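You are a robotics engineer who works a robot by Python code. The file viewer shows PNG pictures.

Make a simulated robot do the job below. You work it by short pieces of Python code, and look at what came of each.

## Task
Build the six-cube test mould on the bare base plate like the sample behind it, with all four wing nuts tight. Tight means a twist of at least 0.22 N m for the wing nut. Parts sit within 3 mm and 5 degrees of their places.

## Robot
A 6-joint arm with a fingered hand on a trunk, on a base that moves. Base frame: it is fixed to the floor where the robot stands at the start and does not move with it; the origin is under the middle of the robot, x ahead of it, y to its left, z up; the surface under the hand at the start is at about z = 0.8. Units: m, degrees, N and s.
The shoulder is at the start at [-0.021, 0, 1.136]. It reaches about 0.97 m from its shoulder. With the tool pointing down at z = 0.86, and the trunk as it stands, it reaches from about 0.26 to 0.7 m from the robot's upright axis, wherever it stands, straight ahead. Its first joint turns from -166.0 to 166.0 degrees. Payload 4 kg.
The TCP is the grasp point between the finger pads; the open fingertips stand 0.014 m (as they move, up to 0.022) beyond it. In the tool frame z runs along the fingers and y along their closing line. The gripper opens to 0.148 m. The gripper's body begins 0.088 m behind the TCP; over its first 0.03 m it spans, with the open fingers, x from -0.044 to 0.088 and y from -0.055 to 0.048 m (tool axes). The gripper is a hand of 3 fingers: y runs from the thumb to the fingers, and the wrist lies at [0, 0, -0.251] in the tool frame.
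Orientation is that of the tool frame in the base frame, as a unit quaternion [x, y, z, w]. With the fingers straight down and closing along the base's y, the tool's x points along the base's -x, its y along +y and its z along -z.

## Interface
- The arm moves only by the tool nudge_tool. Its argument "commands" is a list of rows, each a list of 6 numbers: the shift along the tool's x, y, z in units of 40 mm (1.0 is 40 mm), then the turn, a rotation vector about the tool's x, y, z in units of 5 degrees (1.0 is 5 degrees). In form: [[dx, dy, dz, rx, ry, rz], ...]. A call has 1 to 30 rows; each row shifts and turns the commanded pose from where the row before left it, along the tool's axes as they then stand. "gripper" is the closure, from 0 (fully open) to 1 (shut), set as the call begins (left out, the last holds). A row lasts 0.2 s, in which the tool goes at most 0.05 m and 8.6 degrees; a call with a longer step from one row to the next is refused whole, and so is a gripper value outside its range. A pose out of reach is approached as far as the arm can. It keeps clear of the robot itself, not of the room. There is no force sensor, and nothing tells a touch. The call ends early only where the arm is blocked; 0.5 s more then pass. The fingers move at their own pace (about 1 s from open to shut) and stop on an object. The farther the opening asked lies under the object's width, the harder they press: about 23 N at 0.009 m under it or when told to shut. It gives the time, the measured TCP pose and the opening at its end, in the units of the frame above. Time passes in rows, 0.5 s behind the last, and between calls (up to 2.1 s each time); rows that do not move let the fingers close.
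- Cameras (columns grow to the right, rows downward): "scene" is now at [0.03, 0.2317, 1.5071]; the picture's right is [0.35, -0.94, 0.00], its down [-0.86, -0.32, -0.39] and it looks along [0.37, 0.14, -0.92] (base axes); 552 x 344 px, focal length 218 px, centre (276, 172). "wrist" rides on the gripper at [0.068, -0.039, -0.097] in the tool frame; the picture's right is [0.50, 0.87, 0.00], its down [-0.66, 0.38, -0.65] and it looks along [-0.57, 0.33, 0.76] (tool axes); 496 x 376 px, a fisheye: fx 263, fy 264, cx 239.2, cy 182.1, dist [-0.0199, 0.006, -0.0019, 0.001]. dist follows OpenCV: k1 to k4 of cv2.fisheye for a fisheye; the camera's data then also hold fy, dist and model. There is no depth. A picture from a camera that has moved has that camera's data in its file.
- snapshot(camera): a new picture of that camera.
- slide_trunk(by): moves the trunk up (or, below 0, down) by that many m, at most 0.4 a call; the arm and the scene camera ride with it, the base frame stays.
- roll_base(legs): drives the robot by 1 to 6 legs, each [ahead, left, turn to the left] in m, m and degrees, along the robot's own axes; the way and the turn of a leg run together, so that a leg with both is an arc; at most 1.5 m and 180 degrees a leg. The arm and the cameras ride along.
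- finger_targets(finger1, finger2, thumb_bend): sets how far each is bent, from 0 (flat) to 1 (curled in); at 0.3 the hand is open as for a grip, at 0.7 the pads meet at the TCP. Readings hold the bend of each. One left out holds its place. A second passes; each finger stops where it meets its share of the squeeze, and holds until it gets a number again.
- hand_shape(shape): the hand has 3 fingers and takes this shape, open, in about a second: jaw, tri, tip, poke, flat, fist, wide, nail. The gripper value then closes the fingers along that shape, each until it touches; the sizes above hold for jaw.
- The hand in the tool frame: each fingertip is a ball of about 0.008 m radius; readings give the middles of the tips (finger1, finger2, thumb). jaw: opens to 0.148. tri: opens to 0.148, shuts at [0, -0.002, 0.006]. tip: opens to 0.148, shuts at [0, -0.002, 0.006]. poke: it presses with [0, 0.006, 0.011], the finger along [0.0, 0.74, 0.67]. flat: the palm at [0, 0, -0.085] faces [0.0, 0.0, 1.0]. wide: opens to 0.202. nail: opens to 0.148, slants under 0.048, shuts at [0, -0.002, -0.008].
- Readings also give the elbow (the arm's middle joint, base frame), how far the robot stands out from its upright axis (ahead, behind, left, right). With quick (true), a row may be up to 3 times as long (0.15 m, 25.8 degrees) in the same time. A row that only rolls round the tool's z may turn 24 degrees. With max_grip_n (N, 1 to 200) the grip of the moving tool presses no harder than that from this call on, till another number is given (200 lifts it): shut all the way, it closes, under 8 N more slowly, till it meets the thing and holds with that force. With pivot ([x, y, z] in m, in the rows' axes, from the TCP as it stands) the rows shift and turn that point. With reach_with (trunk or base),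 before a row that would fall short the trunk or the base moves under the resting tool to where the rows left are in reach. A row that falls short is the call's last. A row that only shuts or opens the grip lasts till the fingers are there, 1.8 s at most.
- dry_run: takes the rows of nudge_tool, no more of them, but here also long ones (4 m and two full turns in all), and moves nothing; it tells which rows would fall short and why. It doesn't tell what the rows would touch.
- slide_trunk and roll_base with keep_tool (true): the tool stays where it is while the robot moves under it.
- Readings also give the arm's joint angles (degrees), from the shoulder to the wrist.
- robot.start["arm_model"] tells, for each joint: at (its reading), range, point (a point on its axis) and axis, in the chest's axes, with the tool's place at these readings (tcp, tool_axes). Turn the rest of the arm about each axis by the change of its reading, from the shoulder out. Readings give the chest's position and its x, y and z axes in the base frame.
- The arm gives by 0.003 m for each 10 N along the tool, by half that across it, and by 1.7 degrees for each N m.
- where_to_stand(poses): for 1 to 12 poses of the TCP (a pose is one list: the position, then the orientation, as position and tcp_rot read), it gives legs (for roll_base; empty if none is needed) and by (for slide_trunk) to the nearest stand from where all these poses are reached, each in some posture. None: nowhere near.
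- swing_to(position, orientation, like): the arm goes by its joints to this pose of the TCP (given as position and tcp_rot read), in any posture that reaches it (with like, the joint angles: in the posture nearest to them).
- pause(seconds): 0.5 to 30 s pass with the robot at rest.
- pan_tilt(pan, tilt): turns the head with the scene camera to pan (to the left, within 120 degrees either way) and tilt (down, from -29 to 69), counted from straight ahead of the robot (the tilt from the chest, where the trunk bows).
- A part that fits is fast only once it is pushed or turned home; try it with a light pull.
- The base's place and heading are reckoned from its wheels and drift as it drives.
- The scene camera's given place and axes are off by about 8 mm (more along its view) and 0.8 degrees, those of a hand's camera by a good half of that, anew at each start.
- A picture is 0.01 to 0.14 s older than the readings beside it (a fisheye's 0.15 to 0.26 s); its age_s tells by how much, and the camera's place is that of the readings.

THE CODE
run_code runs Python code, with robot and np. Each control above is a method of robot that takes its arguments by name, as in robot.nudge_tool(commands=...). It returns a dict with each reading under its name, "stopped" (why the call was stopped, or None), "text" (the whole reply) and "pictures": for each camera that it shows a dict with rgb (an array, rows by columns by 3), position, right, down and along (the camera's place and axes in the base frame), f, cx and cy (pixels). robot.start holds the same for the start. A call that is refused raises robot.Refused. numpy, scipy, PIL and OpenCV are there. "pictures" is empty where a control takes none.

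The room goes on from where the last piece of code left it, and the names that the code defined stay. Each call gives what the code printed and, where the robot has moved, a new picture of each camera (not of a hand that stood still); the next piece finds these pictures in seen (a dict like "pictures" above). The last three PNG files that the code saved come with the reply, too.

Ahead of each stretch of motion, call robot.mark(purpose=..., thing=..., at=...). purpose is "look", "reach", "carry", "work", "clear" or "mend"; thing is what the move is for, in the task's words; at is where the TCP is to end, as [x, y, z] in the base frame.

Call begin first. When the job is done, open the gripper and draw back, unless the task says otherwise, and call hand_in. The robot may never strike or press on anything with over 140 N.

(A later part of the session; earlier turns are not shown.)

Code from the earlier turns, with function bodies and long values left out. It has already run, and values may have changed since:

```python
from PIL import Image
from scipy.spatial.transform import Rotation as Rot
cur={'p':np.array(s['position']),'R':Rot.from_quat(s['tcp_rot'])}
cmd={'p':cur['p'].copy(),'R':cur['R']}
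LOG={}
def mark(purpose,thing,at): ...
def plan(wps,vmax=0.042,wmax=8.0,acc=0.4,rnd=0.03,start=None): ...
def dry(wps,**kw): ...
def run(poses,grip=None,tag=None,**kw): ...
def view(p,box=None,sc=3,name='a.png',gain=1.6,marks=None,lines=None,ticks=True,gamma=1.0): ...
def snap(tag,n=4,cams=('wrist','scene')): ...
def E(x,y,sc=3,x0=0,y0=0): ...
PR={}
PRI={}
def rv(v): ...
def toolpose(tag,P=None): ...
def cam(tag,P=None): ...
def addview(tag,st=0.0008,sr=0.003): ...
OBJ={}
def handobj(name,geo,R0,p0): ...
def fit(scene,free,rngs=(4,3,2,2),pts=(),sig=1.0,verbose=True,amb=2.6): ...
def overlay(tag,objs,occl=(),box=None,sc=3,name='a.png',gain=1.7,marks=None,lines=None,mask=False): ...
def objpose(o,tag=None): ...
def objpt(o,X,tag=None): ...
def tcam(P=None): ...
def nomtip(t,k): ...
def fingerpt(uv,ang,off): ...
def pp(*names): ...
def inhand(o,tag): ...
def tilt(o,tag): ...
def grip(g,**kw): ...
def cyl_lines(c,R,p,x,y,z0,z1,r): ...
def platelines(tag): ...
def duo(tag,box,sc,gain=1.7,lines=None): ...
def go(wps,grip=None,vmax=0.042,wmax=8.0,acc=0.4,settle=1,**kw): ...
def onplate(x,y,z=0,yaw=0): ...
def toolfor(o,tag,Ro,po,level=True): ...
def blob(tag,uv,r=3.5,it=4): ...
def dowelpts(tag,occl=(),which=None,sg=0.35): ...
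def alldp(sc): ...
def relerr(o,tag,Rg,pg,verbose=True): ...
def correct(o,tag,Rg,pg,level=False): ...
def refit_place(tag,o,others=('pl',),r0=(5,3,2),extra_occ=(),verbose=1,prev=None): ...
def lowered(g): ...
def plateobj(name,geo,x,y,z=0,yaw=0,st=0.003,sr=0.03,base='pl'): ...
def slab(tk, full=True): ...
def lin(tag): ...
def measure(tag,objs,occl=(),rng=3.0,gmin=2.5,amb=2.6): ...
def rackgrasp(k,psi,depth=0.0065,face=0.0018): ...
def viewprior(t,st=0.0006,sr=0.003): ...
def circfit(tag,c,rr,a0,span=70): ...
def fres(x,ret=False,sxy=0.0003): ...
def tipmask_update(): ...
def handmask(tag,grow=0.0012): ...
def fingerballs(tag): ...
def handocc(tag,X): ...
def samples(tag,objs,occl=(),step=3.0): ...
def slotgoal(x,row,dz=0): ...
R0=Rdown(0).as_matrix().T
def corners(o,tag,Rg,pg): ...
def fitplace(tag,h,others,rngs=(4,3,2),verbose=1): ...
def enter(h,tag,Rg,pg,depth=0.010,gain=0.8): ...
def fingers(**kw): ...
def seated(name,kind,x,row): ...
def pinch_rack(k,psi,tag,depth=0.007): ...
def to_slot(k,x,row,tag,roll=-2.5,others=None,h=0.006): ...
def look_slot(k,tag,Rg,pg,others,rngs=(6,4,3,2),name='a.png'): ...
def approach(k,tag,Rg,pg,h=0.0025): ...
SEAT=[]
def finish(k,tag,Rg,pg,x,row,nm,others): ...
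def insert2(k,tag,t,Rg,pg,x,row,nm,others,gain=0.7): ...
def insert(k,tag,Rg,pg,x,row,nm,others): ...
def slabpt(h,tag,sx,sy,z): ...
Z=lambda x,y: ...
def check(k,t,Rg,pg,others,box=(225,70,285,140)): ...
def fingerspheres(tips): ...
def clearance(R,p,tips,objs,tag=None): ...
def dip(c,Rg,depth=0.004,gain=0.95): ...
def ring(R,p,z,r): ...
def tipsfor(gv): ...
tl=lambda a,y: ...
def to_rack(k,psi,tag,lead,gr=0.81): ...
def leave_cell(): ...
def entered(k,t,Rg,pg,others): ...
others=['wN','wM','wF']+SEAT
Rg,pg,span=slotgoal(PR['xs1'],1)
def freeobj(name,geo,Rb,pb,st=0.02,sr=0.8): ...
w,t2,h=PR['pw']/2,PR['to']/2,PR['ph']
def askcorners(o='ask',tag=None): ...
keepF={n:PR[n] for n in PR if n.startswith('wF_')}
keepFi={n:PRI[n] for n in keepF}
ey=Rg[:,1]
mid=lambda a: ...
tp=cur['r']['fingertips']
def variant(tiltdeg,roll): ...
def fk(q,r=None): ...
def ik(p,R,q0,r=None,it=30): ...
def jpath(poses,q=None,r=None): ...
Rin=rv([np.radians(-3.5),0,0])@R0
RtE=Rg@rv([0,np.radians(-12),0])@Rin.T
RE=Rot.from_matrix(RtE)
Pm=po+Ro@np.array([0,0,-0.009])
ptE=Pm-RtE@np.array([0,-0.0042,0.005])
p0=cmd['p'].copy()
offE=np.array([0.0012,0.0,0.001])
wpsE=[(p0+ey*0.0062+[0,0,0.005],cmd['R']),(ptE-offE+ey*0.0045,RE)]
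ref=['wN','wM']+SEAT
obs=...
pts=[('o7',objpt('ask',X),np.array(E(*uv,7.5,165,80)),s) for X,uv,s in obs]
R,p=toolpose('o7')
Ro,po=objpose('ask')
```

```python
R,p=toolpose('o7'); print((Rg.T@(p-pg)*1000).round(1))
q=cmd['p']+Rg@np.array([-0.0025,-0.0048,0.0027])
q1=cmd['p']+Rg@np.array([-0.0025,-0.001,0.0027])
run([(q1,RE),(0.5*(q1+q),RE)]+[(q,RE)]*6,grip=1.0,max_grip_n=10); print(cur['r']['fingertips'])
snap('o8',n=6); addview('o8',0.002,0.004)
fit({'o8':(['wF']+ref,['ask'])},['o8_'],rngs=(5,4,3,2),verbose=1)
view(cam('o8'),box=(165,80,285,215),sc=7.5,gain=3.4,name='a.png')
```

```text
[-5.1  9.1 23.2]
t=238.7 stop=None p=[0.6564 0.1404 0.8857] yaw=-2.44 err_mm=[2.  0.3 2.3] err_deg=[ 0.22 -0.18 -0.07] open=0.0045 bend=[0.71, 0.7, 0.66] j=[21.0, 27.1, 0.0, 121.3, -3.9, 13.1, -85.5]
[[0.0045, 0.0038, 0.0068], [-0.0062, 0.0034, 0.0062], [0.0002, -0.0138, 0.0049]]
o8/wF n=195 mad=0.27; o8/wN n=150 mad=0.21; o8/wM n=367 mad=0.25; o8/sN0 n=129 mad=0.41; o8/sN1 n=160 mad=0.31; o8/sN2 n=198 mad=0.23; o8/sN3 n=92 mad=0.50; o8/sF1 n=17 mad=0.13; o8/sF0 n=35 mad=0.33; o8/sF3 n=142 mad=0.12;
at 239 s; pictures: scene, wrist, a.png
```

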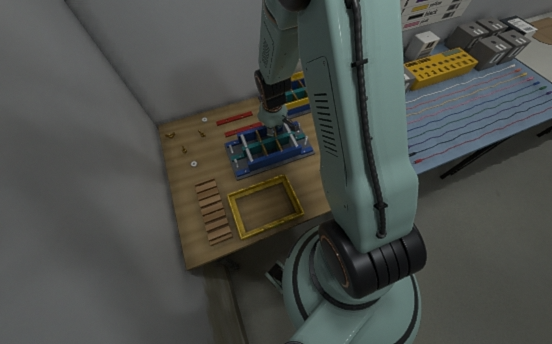

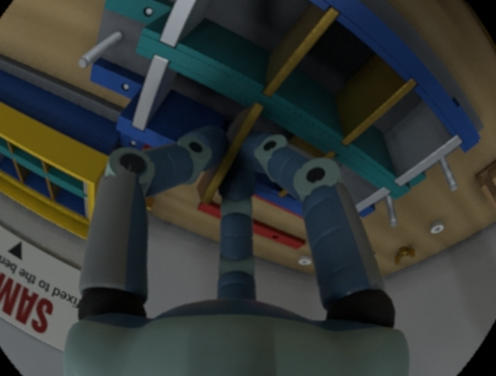

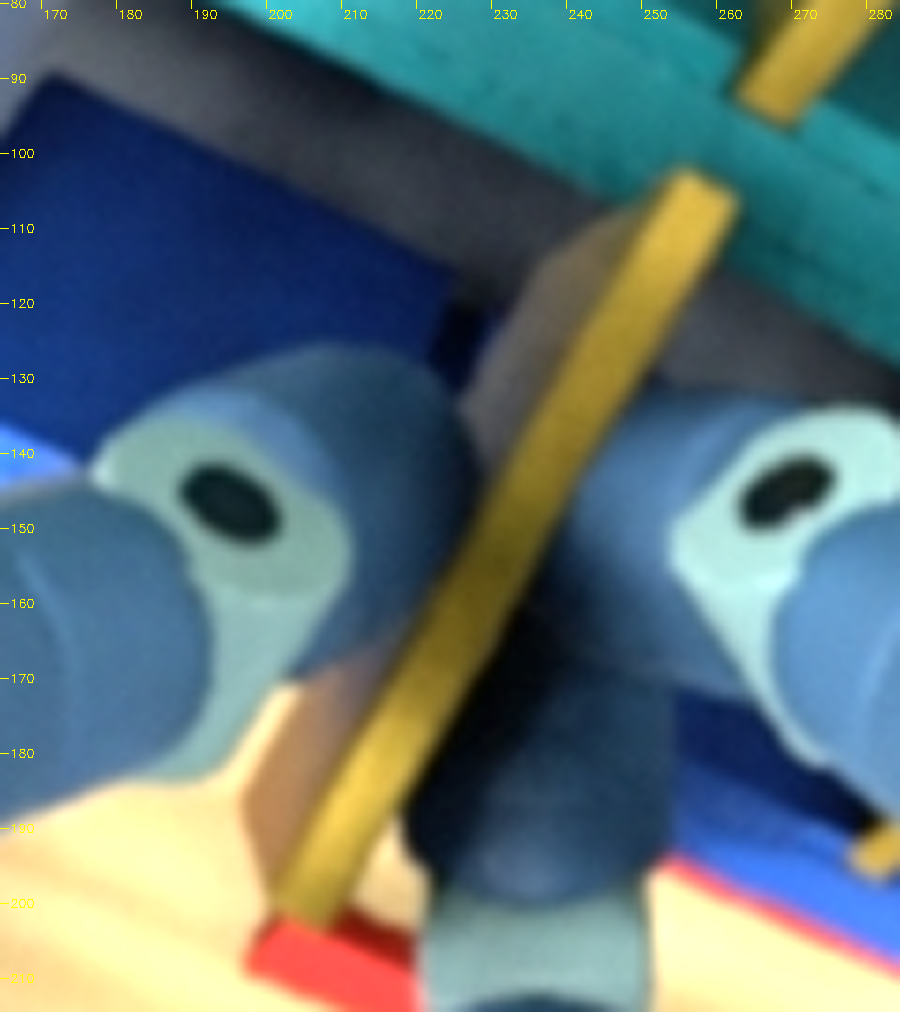

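```python
obs=[((-w,-t2,0),(680,165),0.6),((-w,t2,0),(741,200),0.6),((w,-t2,0),(268,905),0.8),((w,t2,0),(328,935),0.8),((w,-t2,-h),(238,802),1),((-w,-t2,-h),(540,262),1.5)]
pts=[('o8',objpt('ask',X),np.array(E(*uv,7.5,165,80)),s) for X,uv,s in obs]
for i in range(3): fit({},['ask_'],rngs=(0,),pts=pts,verbose=(i==2))
fit({'o8':(['ask'],others)},['ask_'],rngs=(2,1.5),pts=pts,verbose=True)
askcorners()
overlay('o8',['ask'],others,box=(165,80,285,215),sc=7.5,gain=3.4,name='a.png')
Rr,pr=inhand('ask','o8'); handobj('h4','org',Rr,pr); print(pr*1000)
for k in 'xyz': PRI['h4_r'+k]=(0,0.08)
pt,Rt=correct('h4','o8',Rg,pg+[0,0,0.05+0.008],level=True)
p0=cmd['p'].copy(); mid=lambda a:Rot.from_rotvec((Rt*cmd['R'].inv()).as_rotvec()*a)*cmd['R']
wps=[(p0+[0,0,0.022],cmd['R']),(p0+[0.002,0,0.036],mid(0.08)),(pt+[0,0,0.007],mid(0.6)),(pt,Rt)]
R,p=toolpose('o8'); off8=p-cmd['p']; dR8=R@cmd['R'].as_matrix().T
ps=plan(wps,vmax=0.008,wmax=6,acc=0.35)
for p_,R_ in ps:
    Rm=dR8@R_.as_matrix(); print([(Rg.T@(p_+off8+Rm@(pr+Rr@np.array(X))-pg)*1000).round(1) for X in[(-w,0,-h),(w,0,-h)]])
print(jpath(ps).round(0)[[0,len(ps)//2,-1]]); print(dry(wps))
for dz in (0.012,0.016,0.02): print(dz,clearance(dR8@Rt.as_matrix(),pt+off8-[0,0,0.058-dz],cur['r']['fingertips'],['wF','wM']))
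```

```text
pts [ 0.6  0.1 -0.6 -0.2  0.3  0.1 -0.3 -0.   0.   0.   0.1 -0.1]
ask_tx=-15.28(0.54), ask_rx=4.10(0.71), ask_ty=-2.67(0.24), ask_ry=-47.72(0.72), ask_tz=26.91(0.61), ask_rz=-1.77(0.42)
o8/ask n=156 mad=0.28; pts [ 0.4  0.2 -0.8 -0.1  0.2  0.3 -0.3  0.2 -0.1  0.4 -0.1  0.2]
ask_tx=-15.29(0.46), ask_rx=4.15(0.27), ask_ty=-2.72(0.15), ask_ry=-47.92(0.56), ask_tz=27.03(0.50), ask_rz=-1.68(0.24)
near top [-34.2  -1.2   6.2]
far top [ 3.6 -4.3 47.9]
far bottom [40.5 -1.6 14.7]
near bottom [  2.7   1.4 -27. ]
[ 7.0248 -7.0025 -2.6468]
[array([  2.7,   1.4, -24.3]), array([40.5, -1.6, 17.4])]
[array([  2.7,   1.4, -18.7]), array([40.5, -1.6, 22.9])]
[array([  2.7,   1.4, -10.9]), array([40.5, -1.6, 30.8])]
[array([ 2.5,  1.4, -3.1]), array([40.6, -1.6, 38.2])]
[array([1.7, 1.3, 4.3]), array([41.3, -1.6, 44.2])]
[array([-0.3,  1.3,  7.8]), array([42. , -1.2, 45. ])]
[array([-3.5,  1.4,  6.8]), array([42.3, -0.6, 39.5])]
[array([-6.8,  1.5,  6.4]), array([42.1, -0. , 34.2])]
[array([-10. ,   1.6,   6.6]), array([41.5,  0.5, 29.2])]
[array([-13.5,   1.6,   7. ]), array([40.1,  0.8, 24.3])]
[array([-18.6,   1.1,   6.9]), array([36.5,  0.7, 18.6])]
[array([-23.4,   0.6,   7.3]), array([32.6,  0.5, 13.4])]
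[array([-26.6,   0.3,   7.9]), array([29.7,  0.3,  9.9])]
[array([-28.1,   0.1,   8.3]), array([28.2,  0.2,  8.3])]
[[ 21.  27.   0. 122.  -5.  13. -84.   0.]
 [ 20.  31.   0. 104.  -4.  45. -87.   0.]
 [ 19.  51.   0.  72.  -5.  86. -90.   0.]]
every row is in reach
fingertips at the last pose, as now bent (base frame): [[0.615, 0.276, 0.908], [0.625, 0.278, 0.903], [0.625, 0.261, 0.909]]
0.012 {('wF', 0): np.float64(21.0), ('wF', 1): np.float64(-11.0), ('wF', 2): np.float64(10.5), ('wM', 0): np.float64(12.1), ('wM', 1): np.float64(21.3), ('wM', 2): np.float64(18.3)}
0.016 {('wF', 0): np.float64(21.5), ('wF', 1): np.float64(-7.2), ('wF', 2): np.float64(13.2), ('wM', 0): np.float64(13.1), ('wM', 1): np.float64(21.3), ('wM', 2): np.float64(19.0)}
0.02 {('wF', 0): np.float64(22.5), ('wF', 1): np.float64(-3.2), ('wF', 2): np.float64(15.9), ('wM', 0): np.float64(14.5), ('wM', 1): np.float64(21.6), ('wM', 2): np.float64(20.2)}
at 239 s; pictures: scene, wrist, a.png
```

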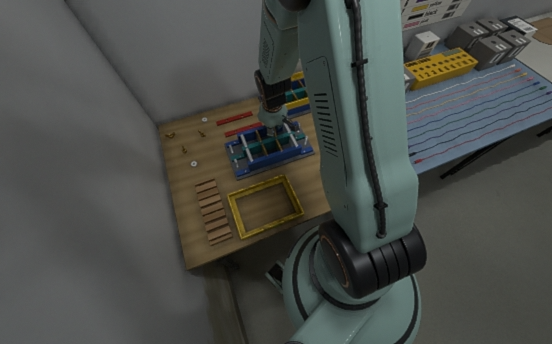

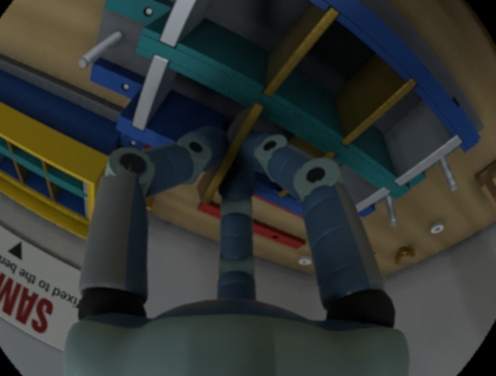

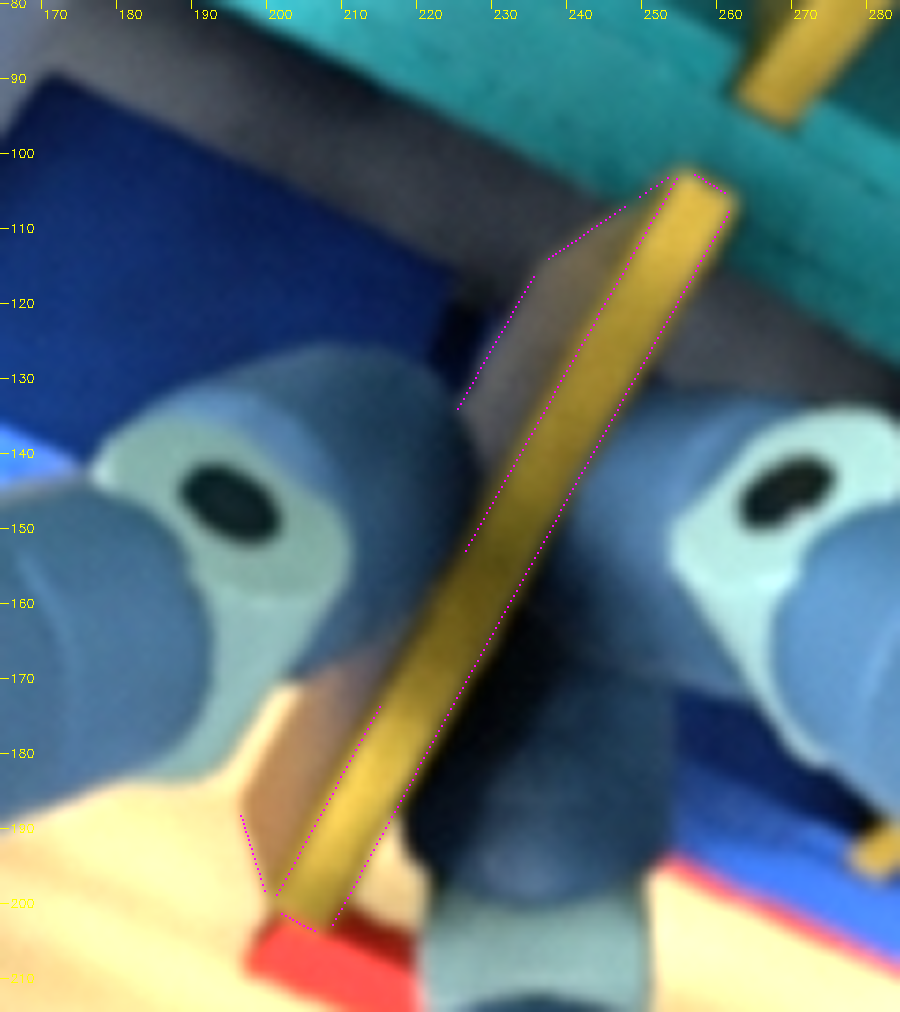

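```python
del OBJ['ask']; PR.update(keepF); PRI.update(keepFi)
mark('mend','orange divider',pt-[0,0,0.034])
run(ps+[ps[-1]]*2); print(cur['r']['fingertips'])
snap('o9',n=6); addview('o9',0.002,0.004)
fit({'o9':(others,['h4'])},['o9_'],rngs=(6,4,3,2),verbose=1)
overlay('o9',['h4']+others,name='b.png',box=(60,20,420,300),sc=3,gain=2.4)
view(cam('o9'),box=(165,80,285,215),sc=7.5,gain=3.2,name='a.png')
```

```text
t=242.1 stop=None p=[0.6675 0.1419 0.9114] yaw=3.81 err_mm=[ 1.7 -0.5  2.5] err_deg=[-0.1   0.03  0.24] open=0.0045 bend=[0.71, 0.7, 0.66] j=[18.9, 51.5, 0.0, 71.2, -4.8, 86.7, -90.0]
[[0.005, 0.0027, 0.0077], [-0.0064, 0.0022, 0.0064], [0.0002, -0.0138, 0.0049]]
o9/wN n=272 mad=0.19; o9/wM n=199 mad=0.58; o9/wF n=140 mad=0.55; o9/sN0 n=93 mad=0.28; o9/sN1 n=101 mad=0.13; o9/sN2 n=120 mad=0.55; o9/sN3 n=123 mad=0.35; o9/sF1 n=43 mad=0.18; o9/sF0 n=9 mad=1.50; o9/sF3 n=144 mad=0.42;
at 242 s; pictures: scene, wrist, b.png, a.png
```

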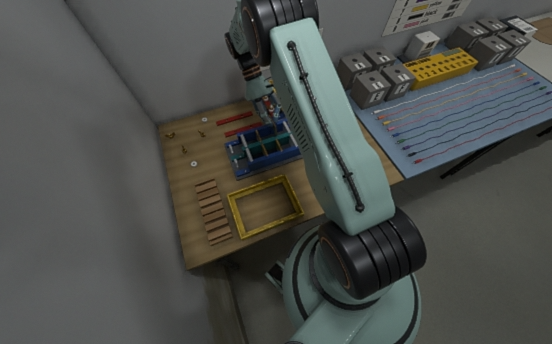

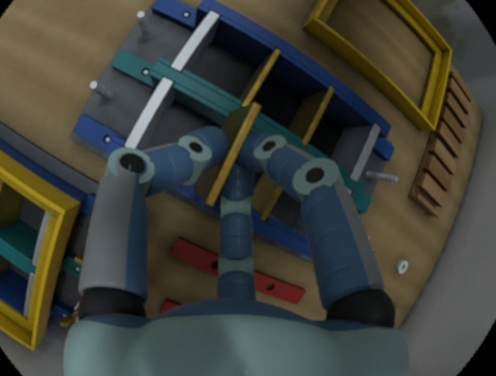

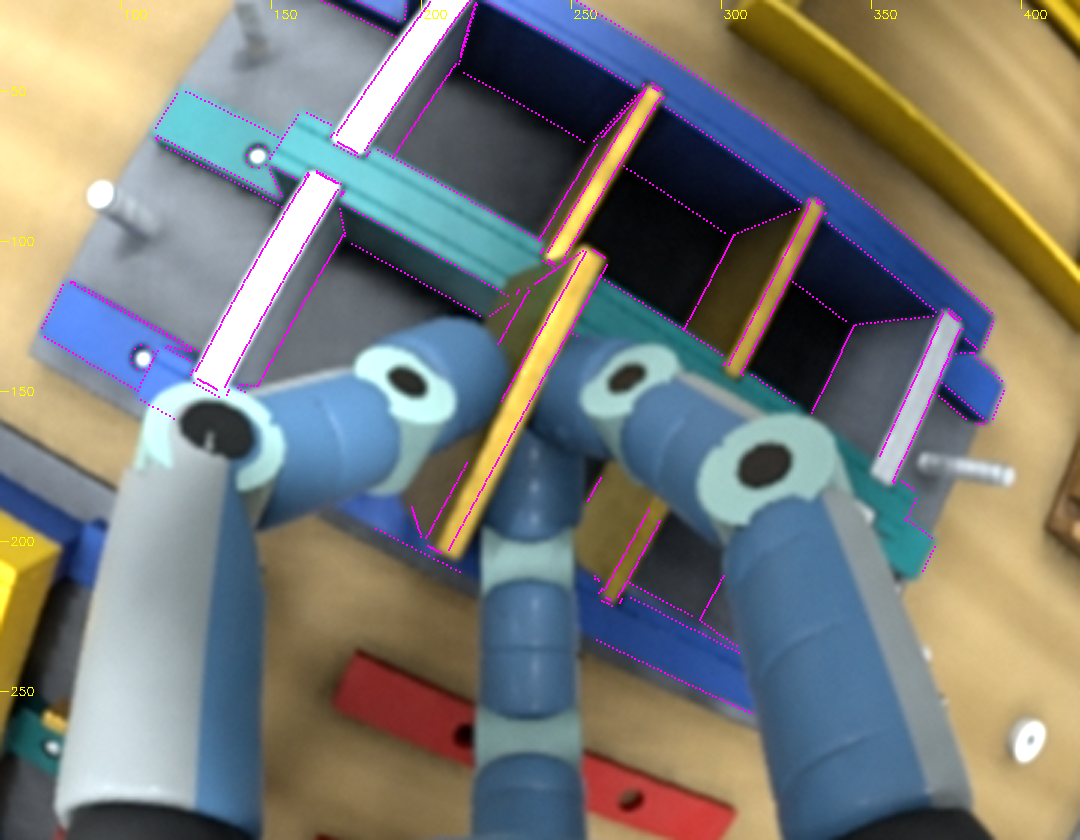

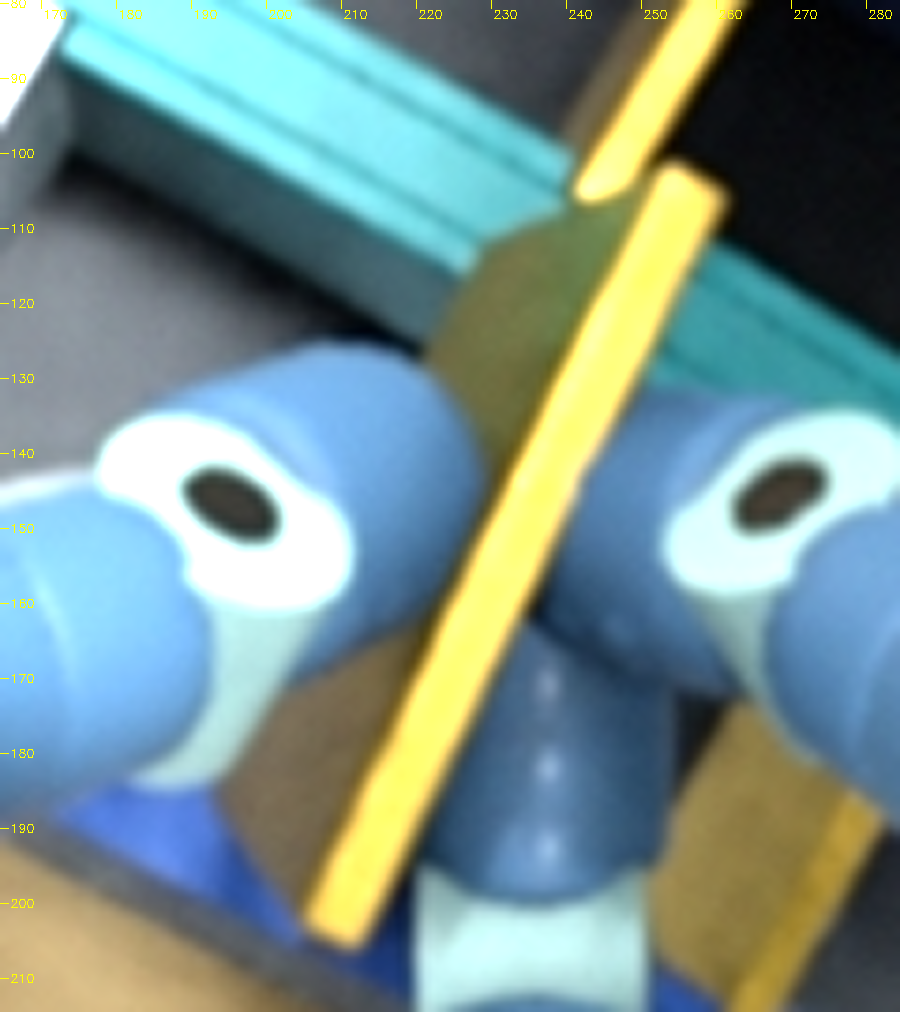

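```python
obs=[((-w,-t2,0),(668,160),0.6),((-w,t2,0),(729,195),0.6),((w,-t2,0),(305,925),0.6),((w,t2,0),(360,952),0.6),((w,-t2,-h),(212,792),1),((-w,-t2,-h),(483,240),1)]
pts=[('o9',objpt('h4',X,'o9'),np.array(E(*uv,7.5,165,80)),s) for X,uv,s in obs]
for i in range(3): fit({},['h4_'],rngs=(0,),pts=pts,verbose=(i==2))
fit({'o9':(['h4'],others)},['h4_'],rngs=(2,1.5),pts=pts,verbose=True)
Ro,po=objpose('h4','o9')
# the askew divider as an occluder in the two earlier views
for k in 'xyz': PRI['wF_t'+k]=(0,0.001); PRI['wF_r'+k]=(0,0.006)
PRI['wF_rx']=(0,0.003); PRI['wF_tz']=(0.0002,0.0004); PRI['wF_ry']=(0,0.001)
fit({'o9':(['pl']+others,['h4']),'o8':(['pl']+others,['h4'])},['o9_','o8_','wF_','wM_tx','wM_ty','wM_rz'],rngs=(3,2,2),verbose=True)
Rg,pg,span=slotgoal(PR['xs1'],1); print(span,pg); relerr('h4','o9',Rg,pg); c=corners('h4','o9',Rg,pg)
overlay('o9',['h4']+others,name='a.png',box=(165,80,285,215),sc=7.5,gain=2.4)
overlay('o9',['h4']+others,name='b.png',box=(60,20,420,300),sc=3,gain=2.0)
```

```text
pts [ 0.6  0.3 -0.6 -0.3 -0.2  0.1  0.  -0.2  0.1  0.7  0.2 -0.5]
h4_tx=6.94(0.40), h4_ty=-6.07(0.23), h4_tz=-2.61(0.56), h4_rx=6.61(0.52), h4_ry=-0.07(0.60), h4_rz=0.62(0.46)
o9/h4 n=168 mad=0.36; pts [ 0.1  0.5 -1.1 -0.2 -0.4 -0.2 -0.2 -0.5  0.   0.9 -0.  -0.1]
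h4_tx=6.62(0.34), h4_ty=-6.10(0.16), h4_tz=-2.13(0.47), h4_rx=6.45(0.24), h4_ry=-0.34(0.46), h4_rz=0.57(0.30)
o9/pl n=121 mad=0.58; o9/wN n=271 mad=0.17; o9/wM n=195 mad=0.55; o9/wF n=140 mad=0.49; o9/sN0 n=93 mad=0.26; o9/sN1 n=100 mad=0.18; o9/sN2 n=114 mad=0.50; o9/sN3 n=123 mad=0.34; o9/sF1 n=43 mad=0.10; o9/sF0 n=9 mad=1.71; o9/sF3 n=143 mad=0.50; o8/pl n=109 mad=0.47; o8/wN n=150 mad=0.22; o8/wM n=369 mad=0.24; o8/wF n=186 mad=0.18; o8/sN0 n=128 mad=0.38; o8/sN1 n=160 mad=0.38; o8/sN2 n=197 mad=0.24; o8/sN3 n=96 mad=0.48; o8/sF1 n=16 mad=0.11; o8/sF0 n=35 mad=0.27; o8/sF3 n=142 mad=0.13; 
wM_tx=-0.13(0.12), wM_ty=0.23(0.09), wM_rz=-0.01(0.06), wF_tx=0.55(0.19), wF_rx=0.04(0.15), wF_ty=-0.14(0.20), wF_ry=0.00(0.05), wF_tz=0.33(0.23), wF_rz=-0.03(0.09), o8_tx=-0.24(0.08), o8_ty=-0.86(0.06), o8_tz=0.52(0.10), o8_rx=0.03(0.05), o8_ry=0.04(0.09), o8_rz=-0.07(0.04), o9_tx=1.08(0.19), o9_ty=-0.58(0.12), o9_tz=0.88(0.16), o9_rx=0.19(0.07), o9_ry=-0.08(0.12), o9_rz=-0.09(0.04)
0.05768090343381215 [0.6643 0.1358 0.86  ]
off goal (mm) [ 0.38  1.1  58.26] yaw,pitch,roll [ 3.8  -0.29 -5.58] | in hand [ 6.6 -6.1 -2.1]
bottom ends off (mm) [[1.02, -5.56, 8.65], [0.89, -1.84, 8.94]]
at 242 s; pictures: a.png, b.png
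```

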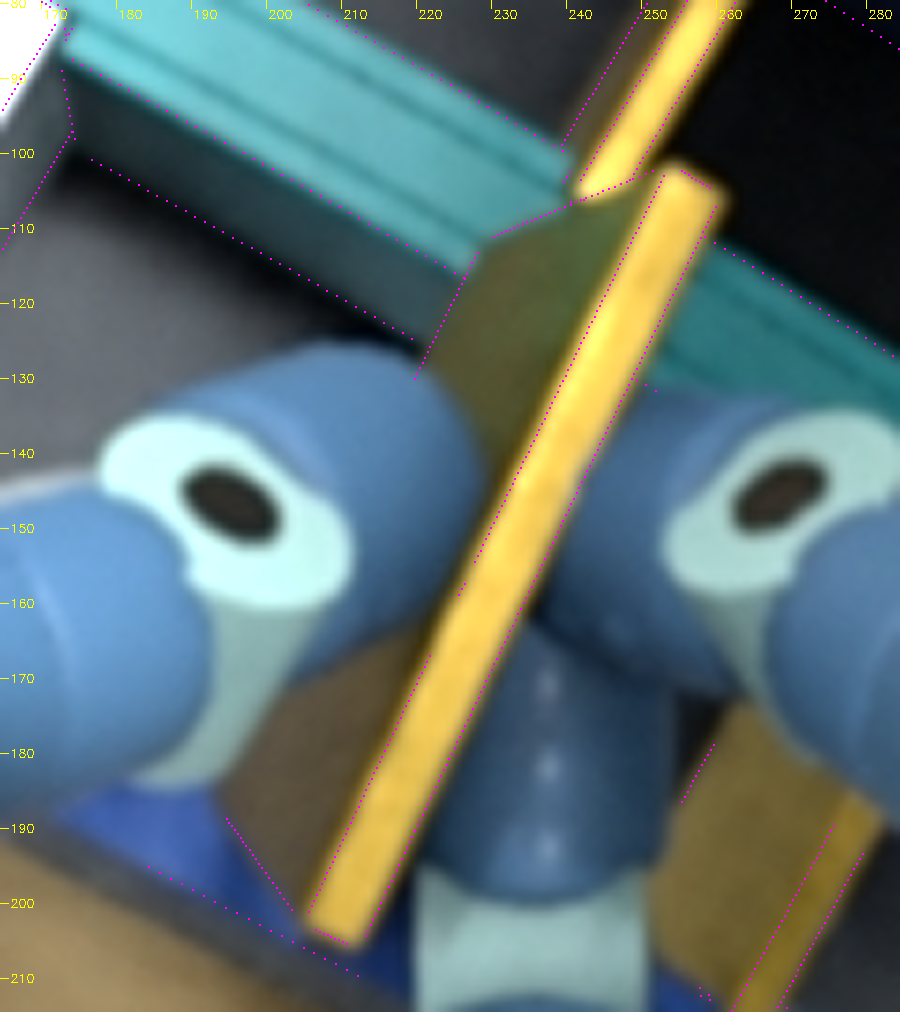

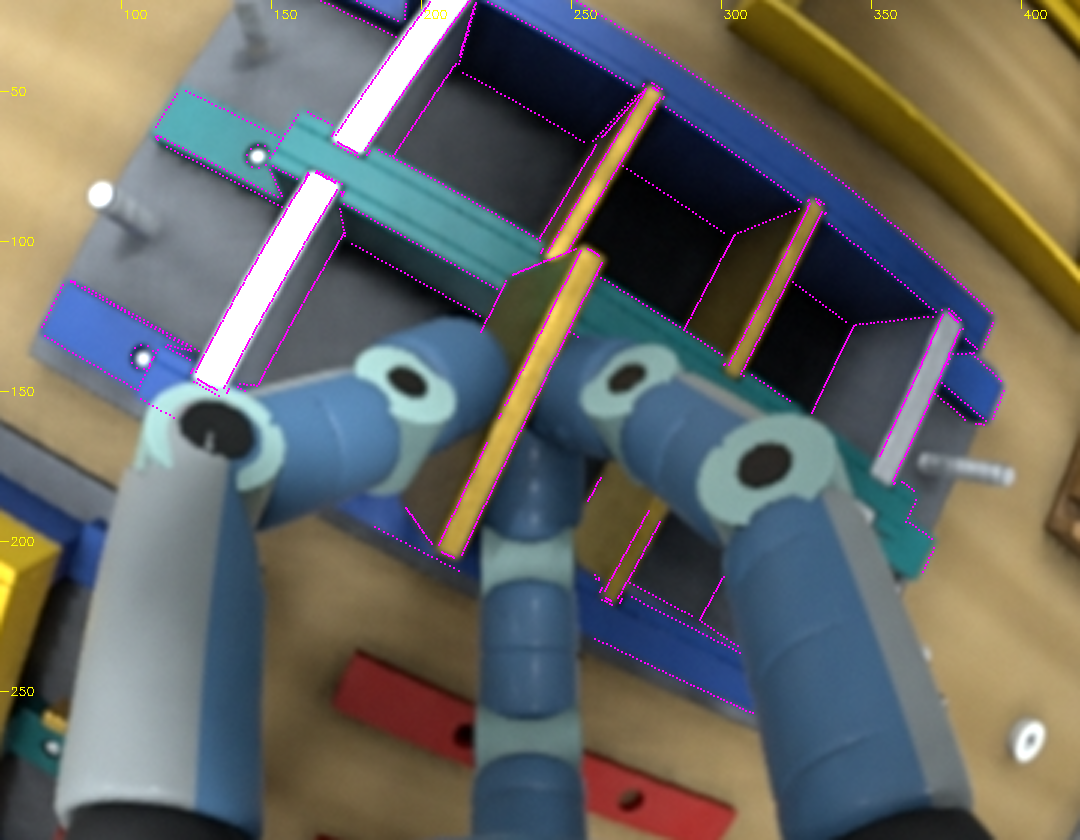

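```python
pt,Rt=correct('h4','o9',Rg,pg+Rg@np.array([-0.0001,0,0.0525]),level=True)
go([(pt+[0,0,0.003],Rt),(pt,Rt)],vmax=0.003,wmax=1.8,acc=0.5,settle=3)
c,res=check(4,'o10',Rg,pg,others)
overlay('o10',['h4']+others,name='a.png',box=(205,90,265,140),sc=14,gain=2.4)
overlay('o10',['h4']+others,name='b.png',box=(170,160,230,215),sc=14,gain=2.8)
```

```text
t=243.9 stop=None p=[0.6689 0.1403 0.907 ] yaw=-0.26 err_mm=[ 3.3 -1.3  3.3] err_deg=[ 0.03 -0.24 -0.05] open=0.0045 bend=[0.71, 0.7, 0.66] j=[21.8, 52.3, 0.0, 70.6, 0.7, 86.8, -93.0]
in-hand residual 0.27
bottom ends off (mm) [[-0.11, -0.47, 2.72], [-0.11, -0.62, 2.88]]
at 244 s; pictures: scene, wrist, a.png, b.png
```

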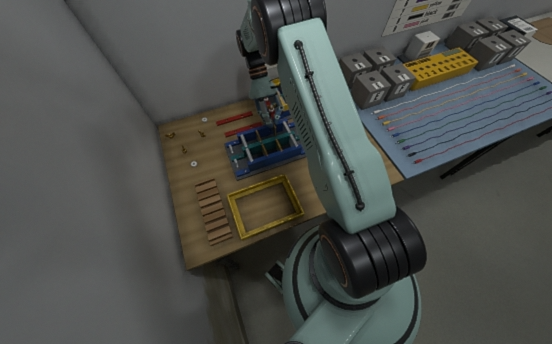

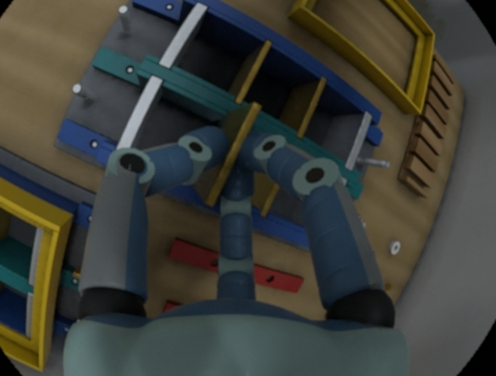

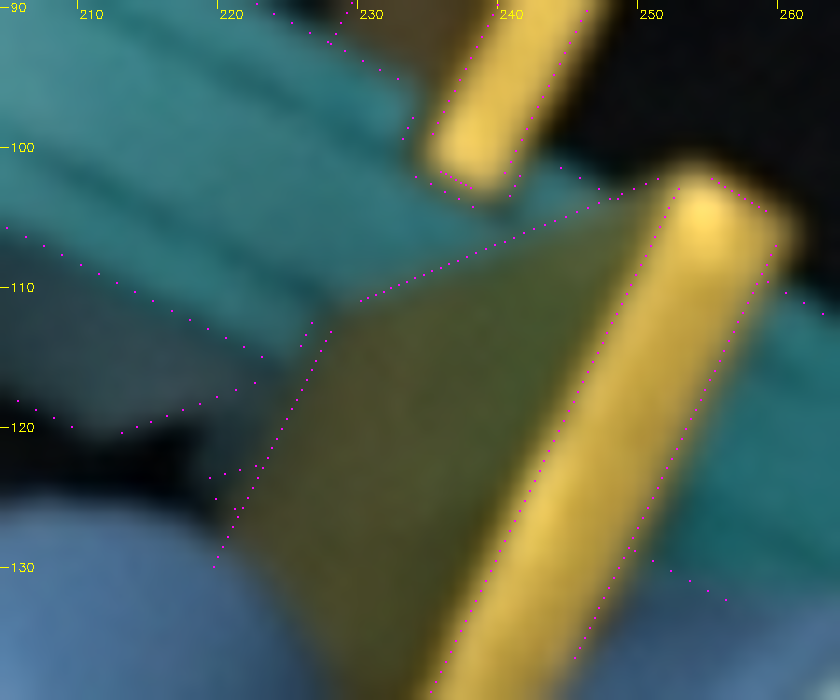

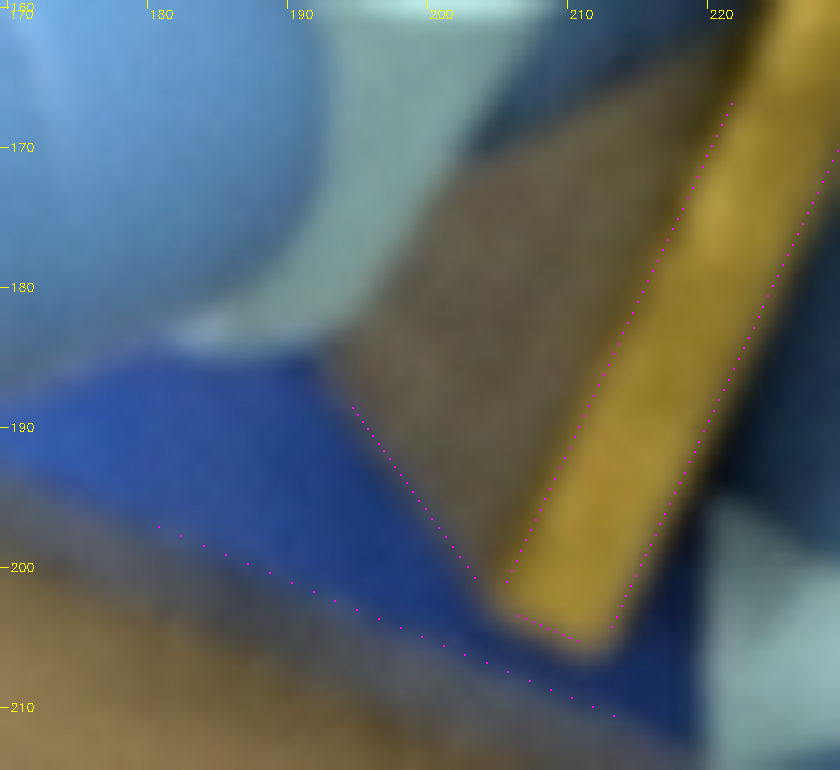

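```python
c2=c.copy(); c2[:,0]+=0.0003
dip(c2,Rg,depth=0.0032,gain=0.9)
c,res=check(4,'o11',Rg,pg,others)
overlay('o11',['h4']+others,name='a.png',box=(165,80,285,215),sc=7.5,gain=2.4)
a=view(LOG['o10']['wrist'],box=(185,90,270,215),sc=7,gain=2.3,name=None); b=view(LOG['o11']['wrist'],box=(185,90,270,215),sc=7,gain=2.3,name=None)
Image.fromarray(np.hstack([a,b])).save('b.png')
```

```text
t=245.6 stop=None p=[0.6671 0.1407 0.9003] yaw=-0.26 err_mm=[ 1.6 -1.5  2.6] err_deg=[ 0.03 -0.24 -0.05] open=0.0045 bend=[0.71, 0.7, 0.66] j=[21.7, 52.9, 0.0, 70.4, 0.8, 86.3, -93.0]
in-hand residual 0.23
bottom ends off (mm) [[0.16, 0.59, -3.59], [0.16, 0.47, -3.44]]
at 246 s; pictures: scene, wrist, a.png, b.png
```

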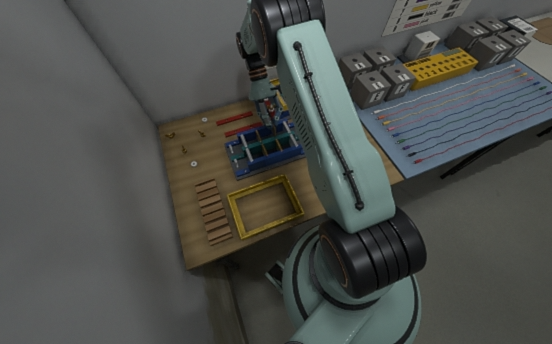

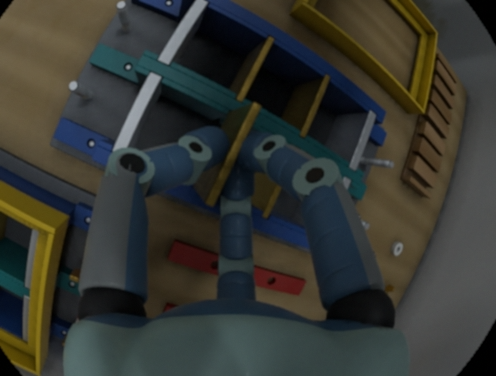

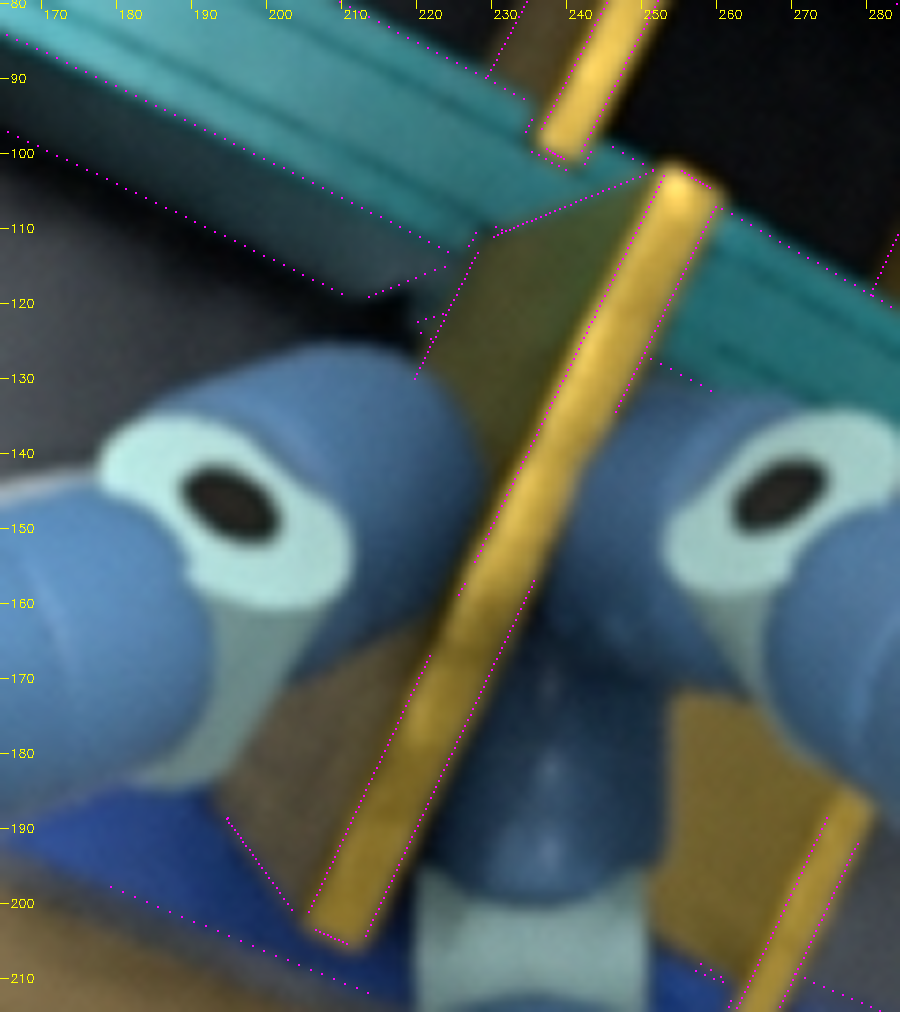

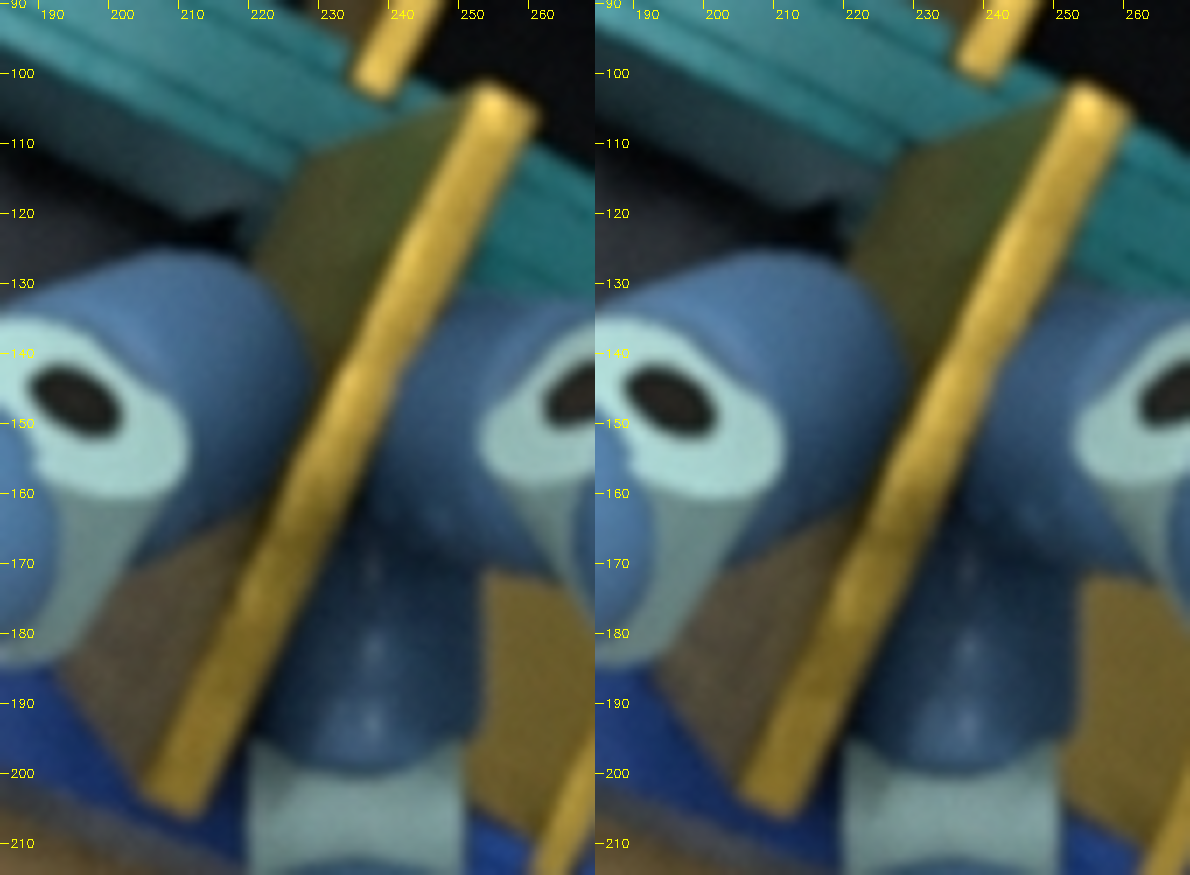

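```python
R,p=toolpose('o11')
for dz in (0.018,0.020,0.022,0.024): print(dz,clearance(R,p-[0,0,dz],cur['r']['fingertips'],['wF'])[('wF',1)])
end=cmd['p']-[0,0,0.0215]+Rg@np.array([-0.0001,-0.0003,0])
go([(end,cmd['R'])],vmax=0.005,acc=0.4,settle=1)
c,res=check(4,'o12',Rg,pg,others)
overlay('o12',['h4']+others,name='a.png',box=(165,80,285,215),sc=7.5,gain=2.4)
overlay('o12',['h4']+others,name='b.png',box=(60,20,420,300),sc=3,gain=2.0)
```

```text
0.018 7.1
0.02 5.2
0.022 3.2
0.024 1.2
t=247.2 stop=None p=[0.6678 0.1416 0.8785] yaw=-0.26 err_mm=[ 2.4 -0.2  2.3] err_deg=[ 0.03 -0.24 -0.05] open=0.0045 bend=[0.71, 0.7, 0.66] j=[21.6, 54.9, 0.0, 70.2, 0.8, 84.4, -93.0]
in-hand residual 0.51
bottom ends off (mm) [[-0.44, -0.48, -24.99], [-0.44, -0.6, -24.85]]
at 247 s; pictures: scene, wrist, a.png, b.png
```

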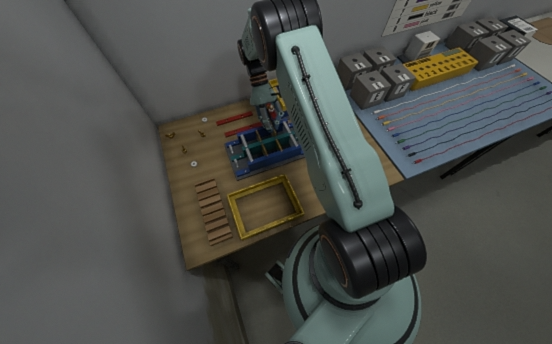

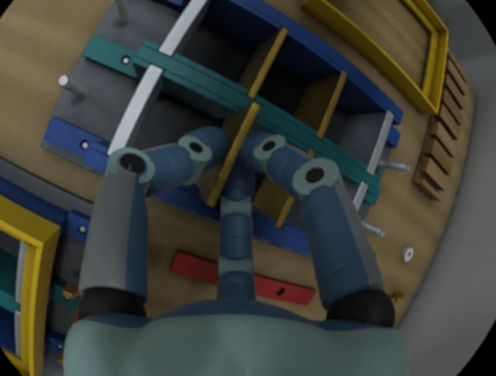

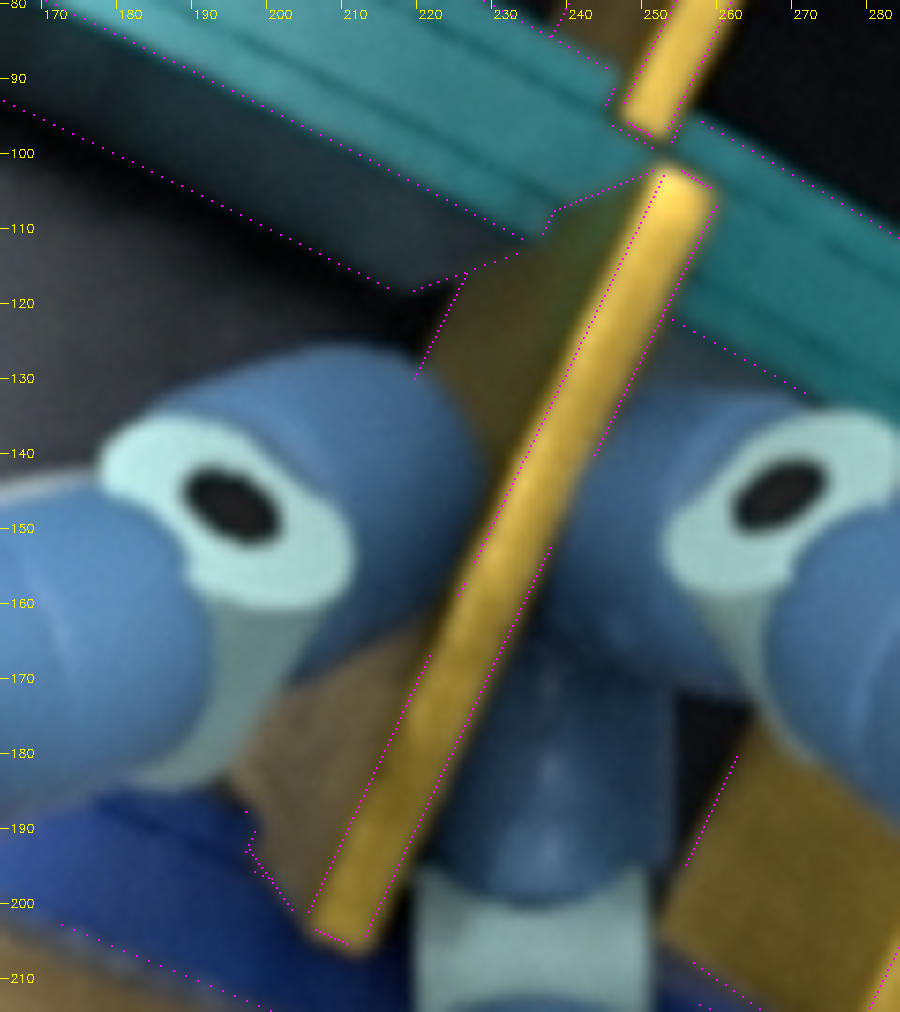

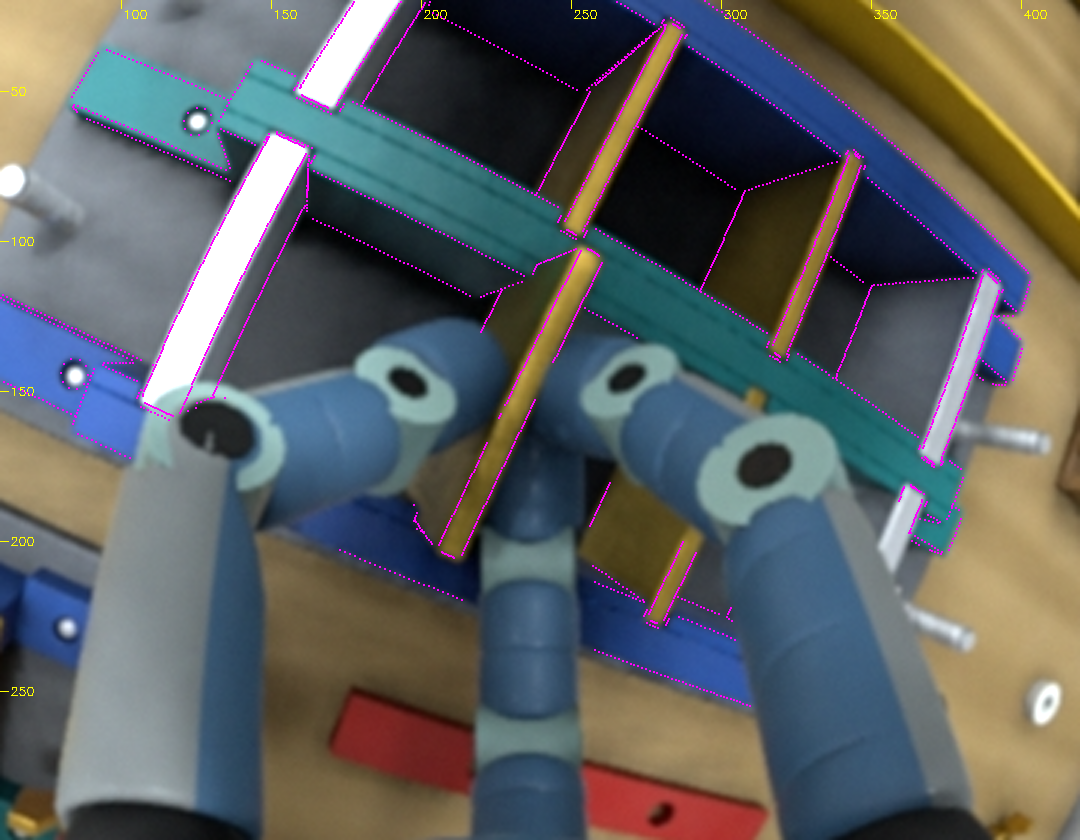

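```python
mark('clear','orange divider',cmd['p']+[0,0.005,0.02])
fingers(thumb_bend=0.61)
go([(cmd['p']+ey*0.006+[0,0,0.002],cmd['R']),(cmd['p']+ey*0.007+[0,0,0.012],cmd['R'])],vmax=0.004,acc=0.5,settle=2)
t='o13'; snap(t,n=6); addview(t,0.002,0.004)
seated('sF2','org',PR['xs1'],1)
fit({t:(others,['sF2'])},[t+'_'],rngs=(4,3,2),verbose=0)
fit({t:(['sF2'],others)},['sF2_'],rngs=(4,3,2))
overlay(t,['sF2']+others,name='b.png',box=(60,20,420,300),sc=3,gain=2.0)
```

```text
t=248.3 stop=None p=[0.6666 0.143  0.8783] yaw=-0.29 err_mm=[1.2 1.2 2.1] err_deg=[ 0.14 -0.25 -0.08] open=0.0100 bend=[0.71, 0.71, 0.61] j=[21.5, 54.9, 0.0, 70.3, 0.9, 84.4, -92.9]
[[0.0044, 0.0003, 0.0057], [-0.0068, -0.0004, 0.0056], [0.0002, -0.0246, 0.0063]]
t=249.9 stop=None p=[0.6667 0.1487 0.8899] yaw=-0.26 err_mm=[ 1.1 -0.1  1.7] err_deg=[ 0.03 -0.24 -0.05] open=0.0065 bend=[0.72, 0.72, 0.61] j=[21.0, 53.7, 0.0, 70.6, 1.1, 85.3, -92.4]
o13/sF2 n=84 mad=0.23; 
sF2_tx=0.04(0.28), sF2_rx=0.01(0.63), sF2_ty=0.01(0.22), sF2_ry=0.01(0.85), sF2_tz=-1.41(1.20), sF2_rz=-0.16(0.31)
at 250 s; pictures: scene, wrist, b.png
```

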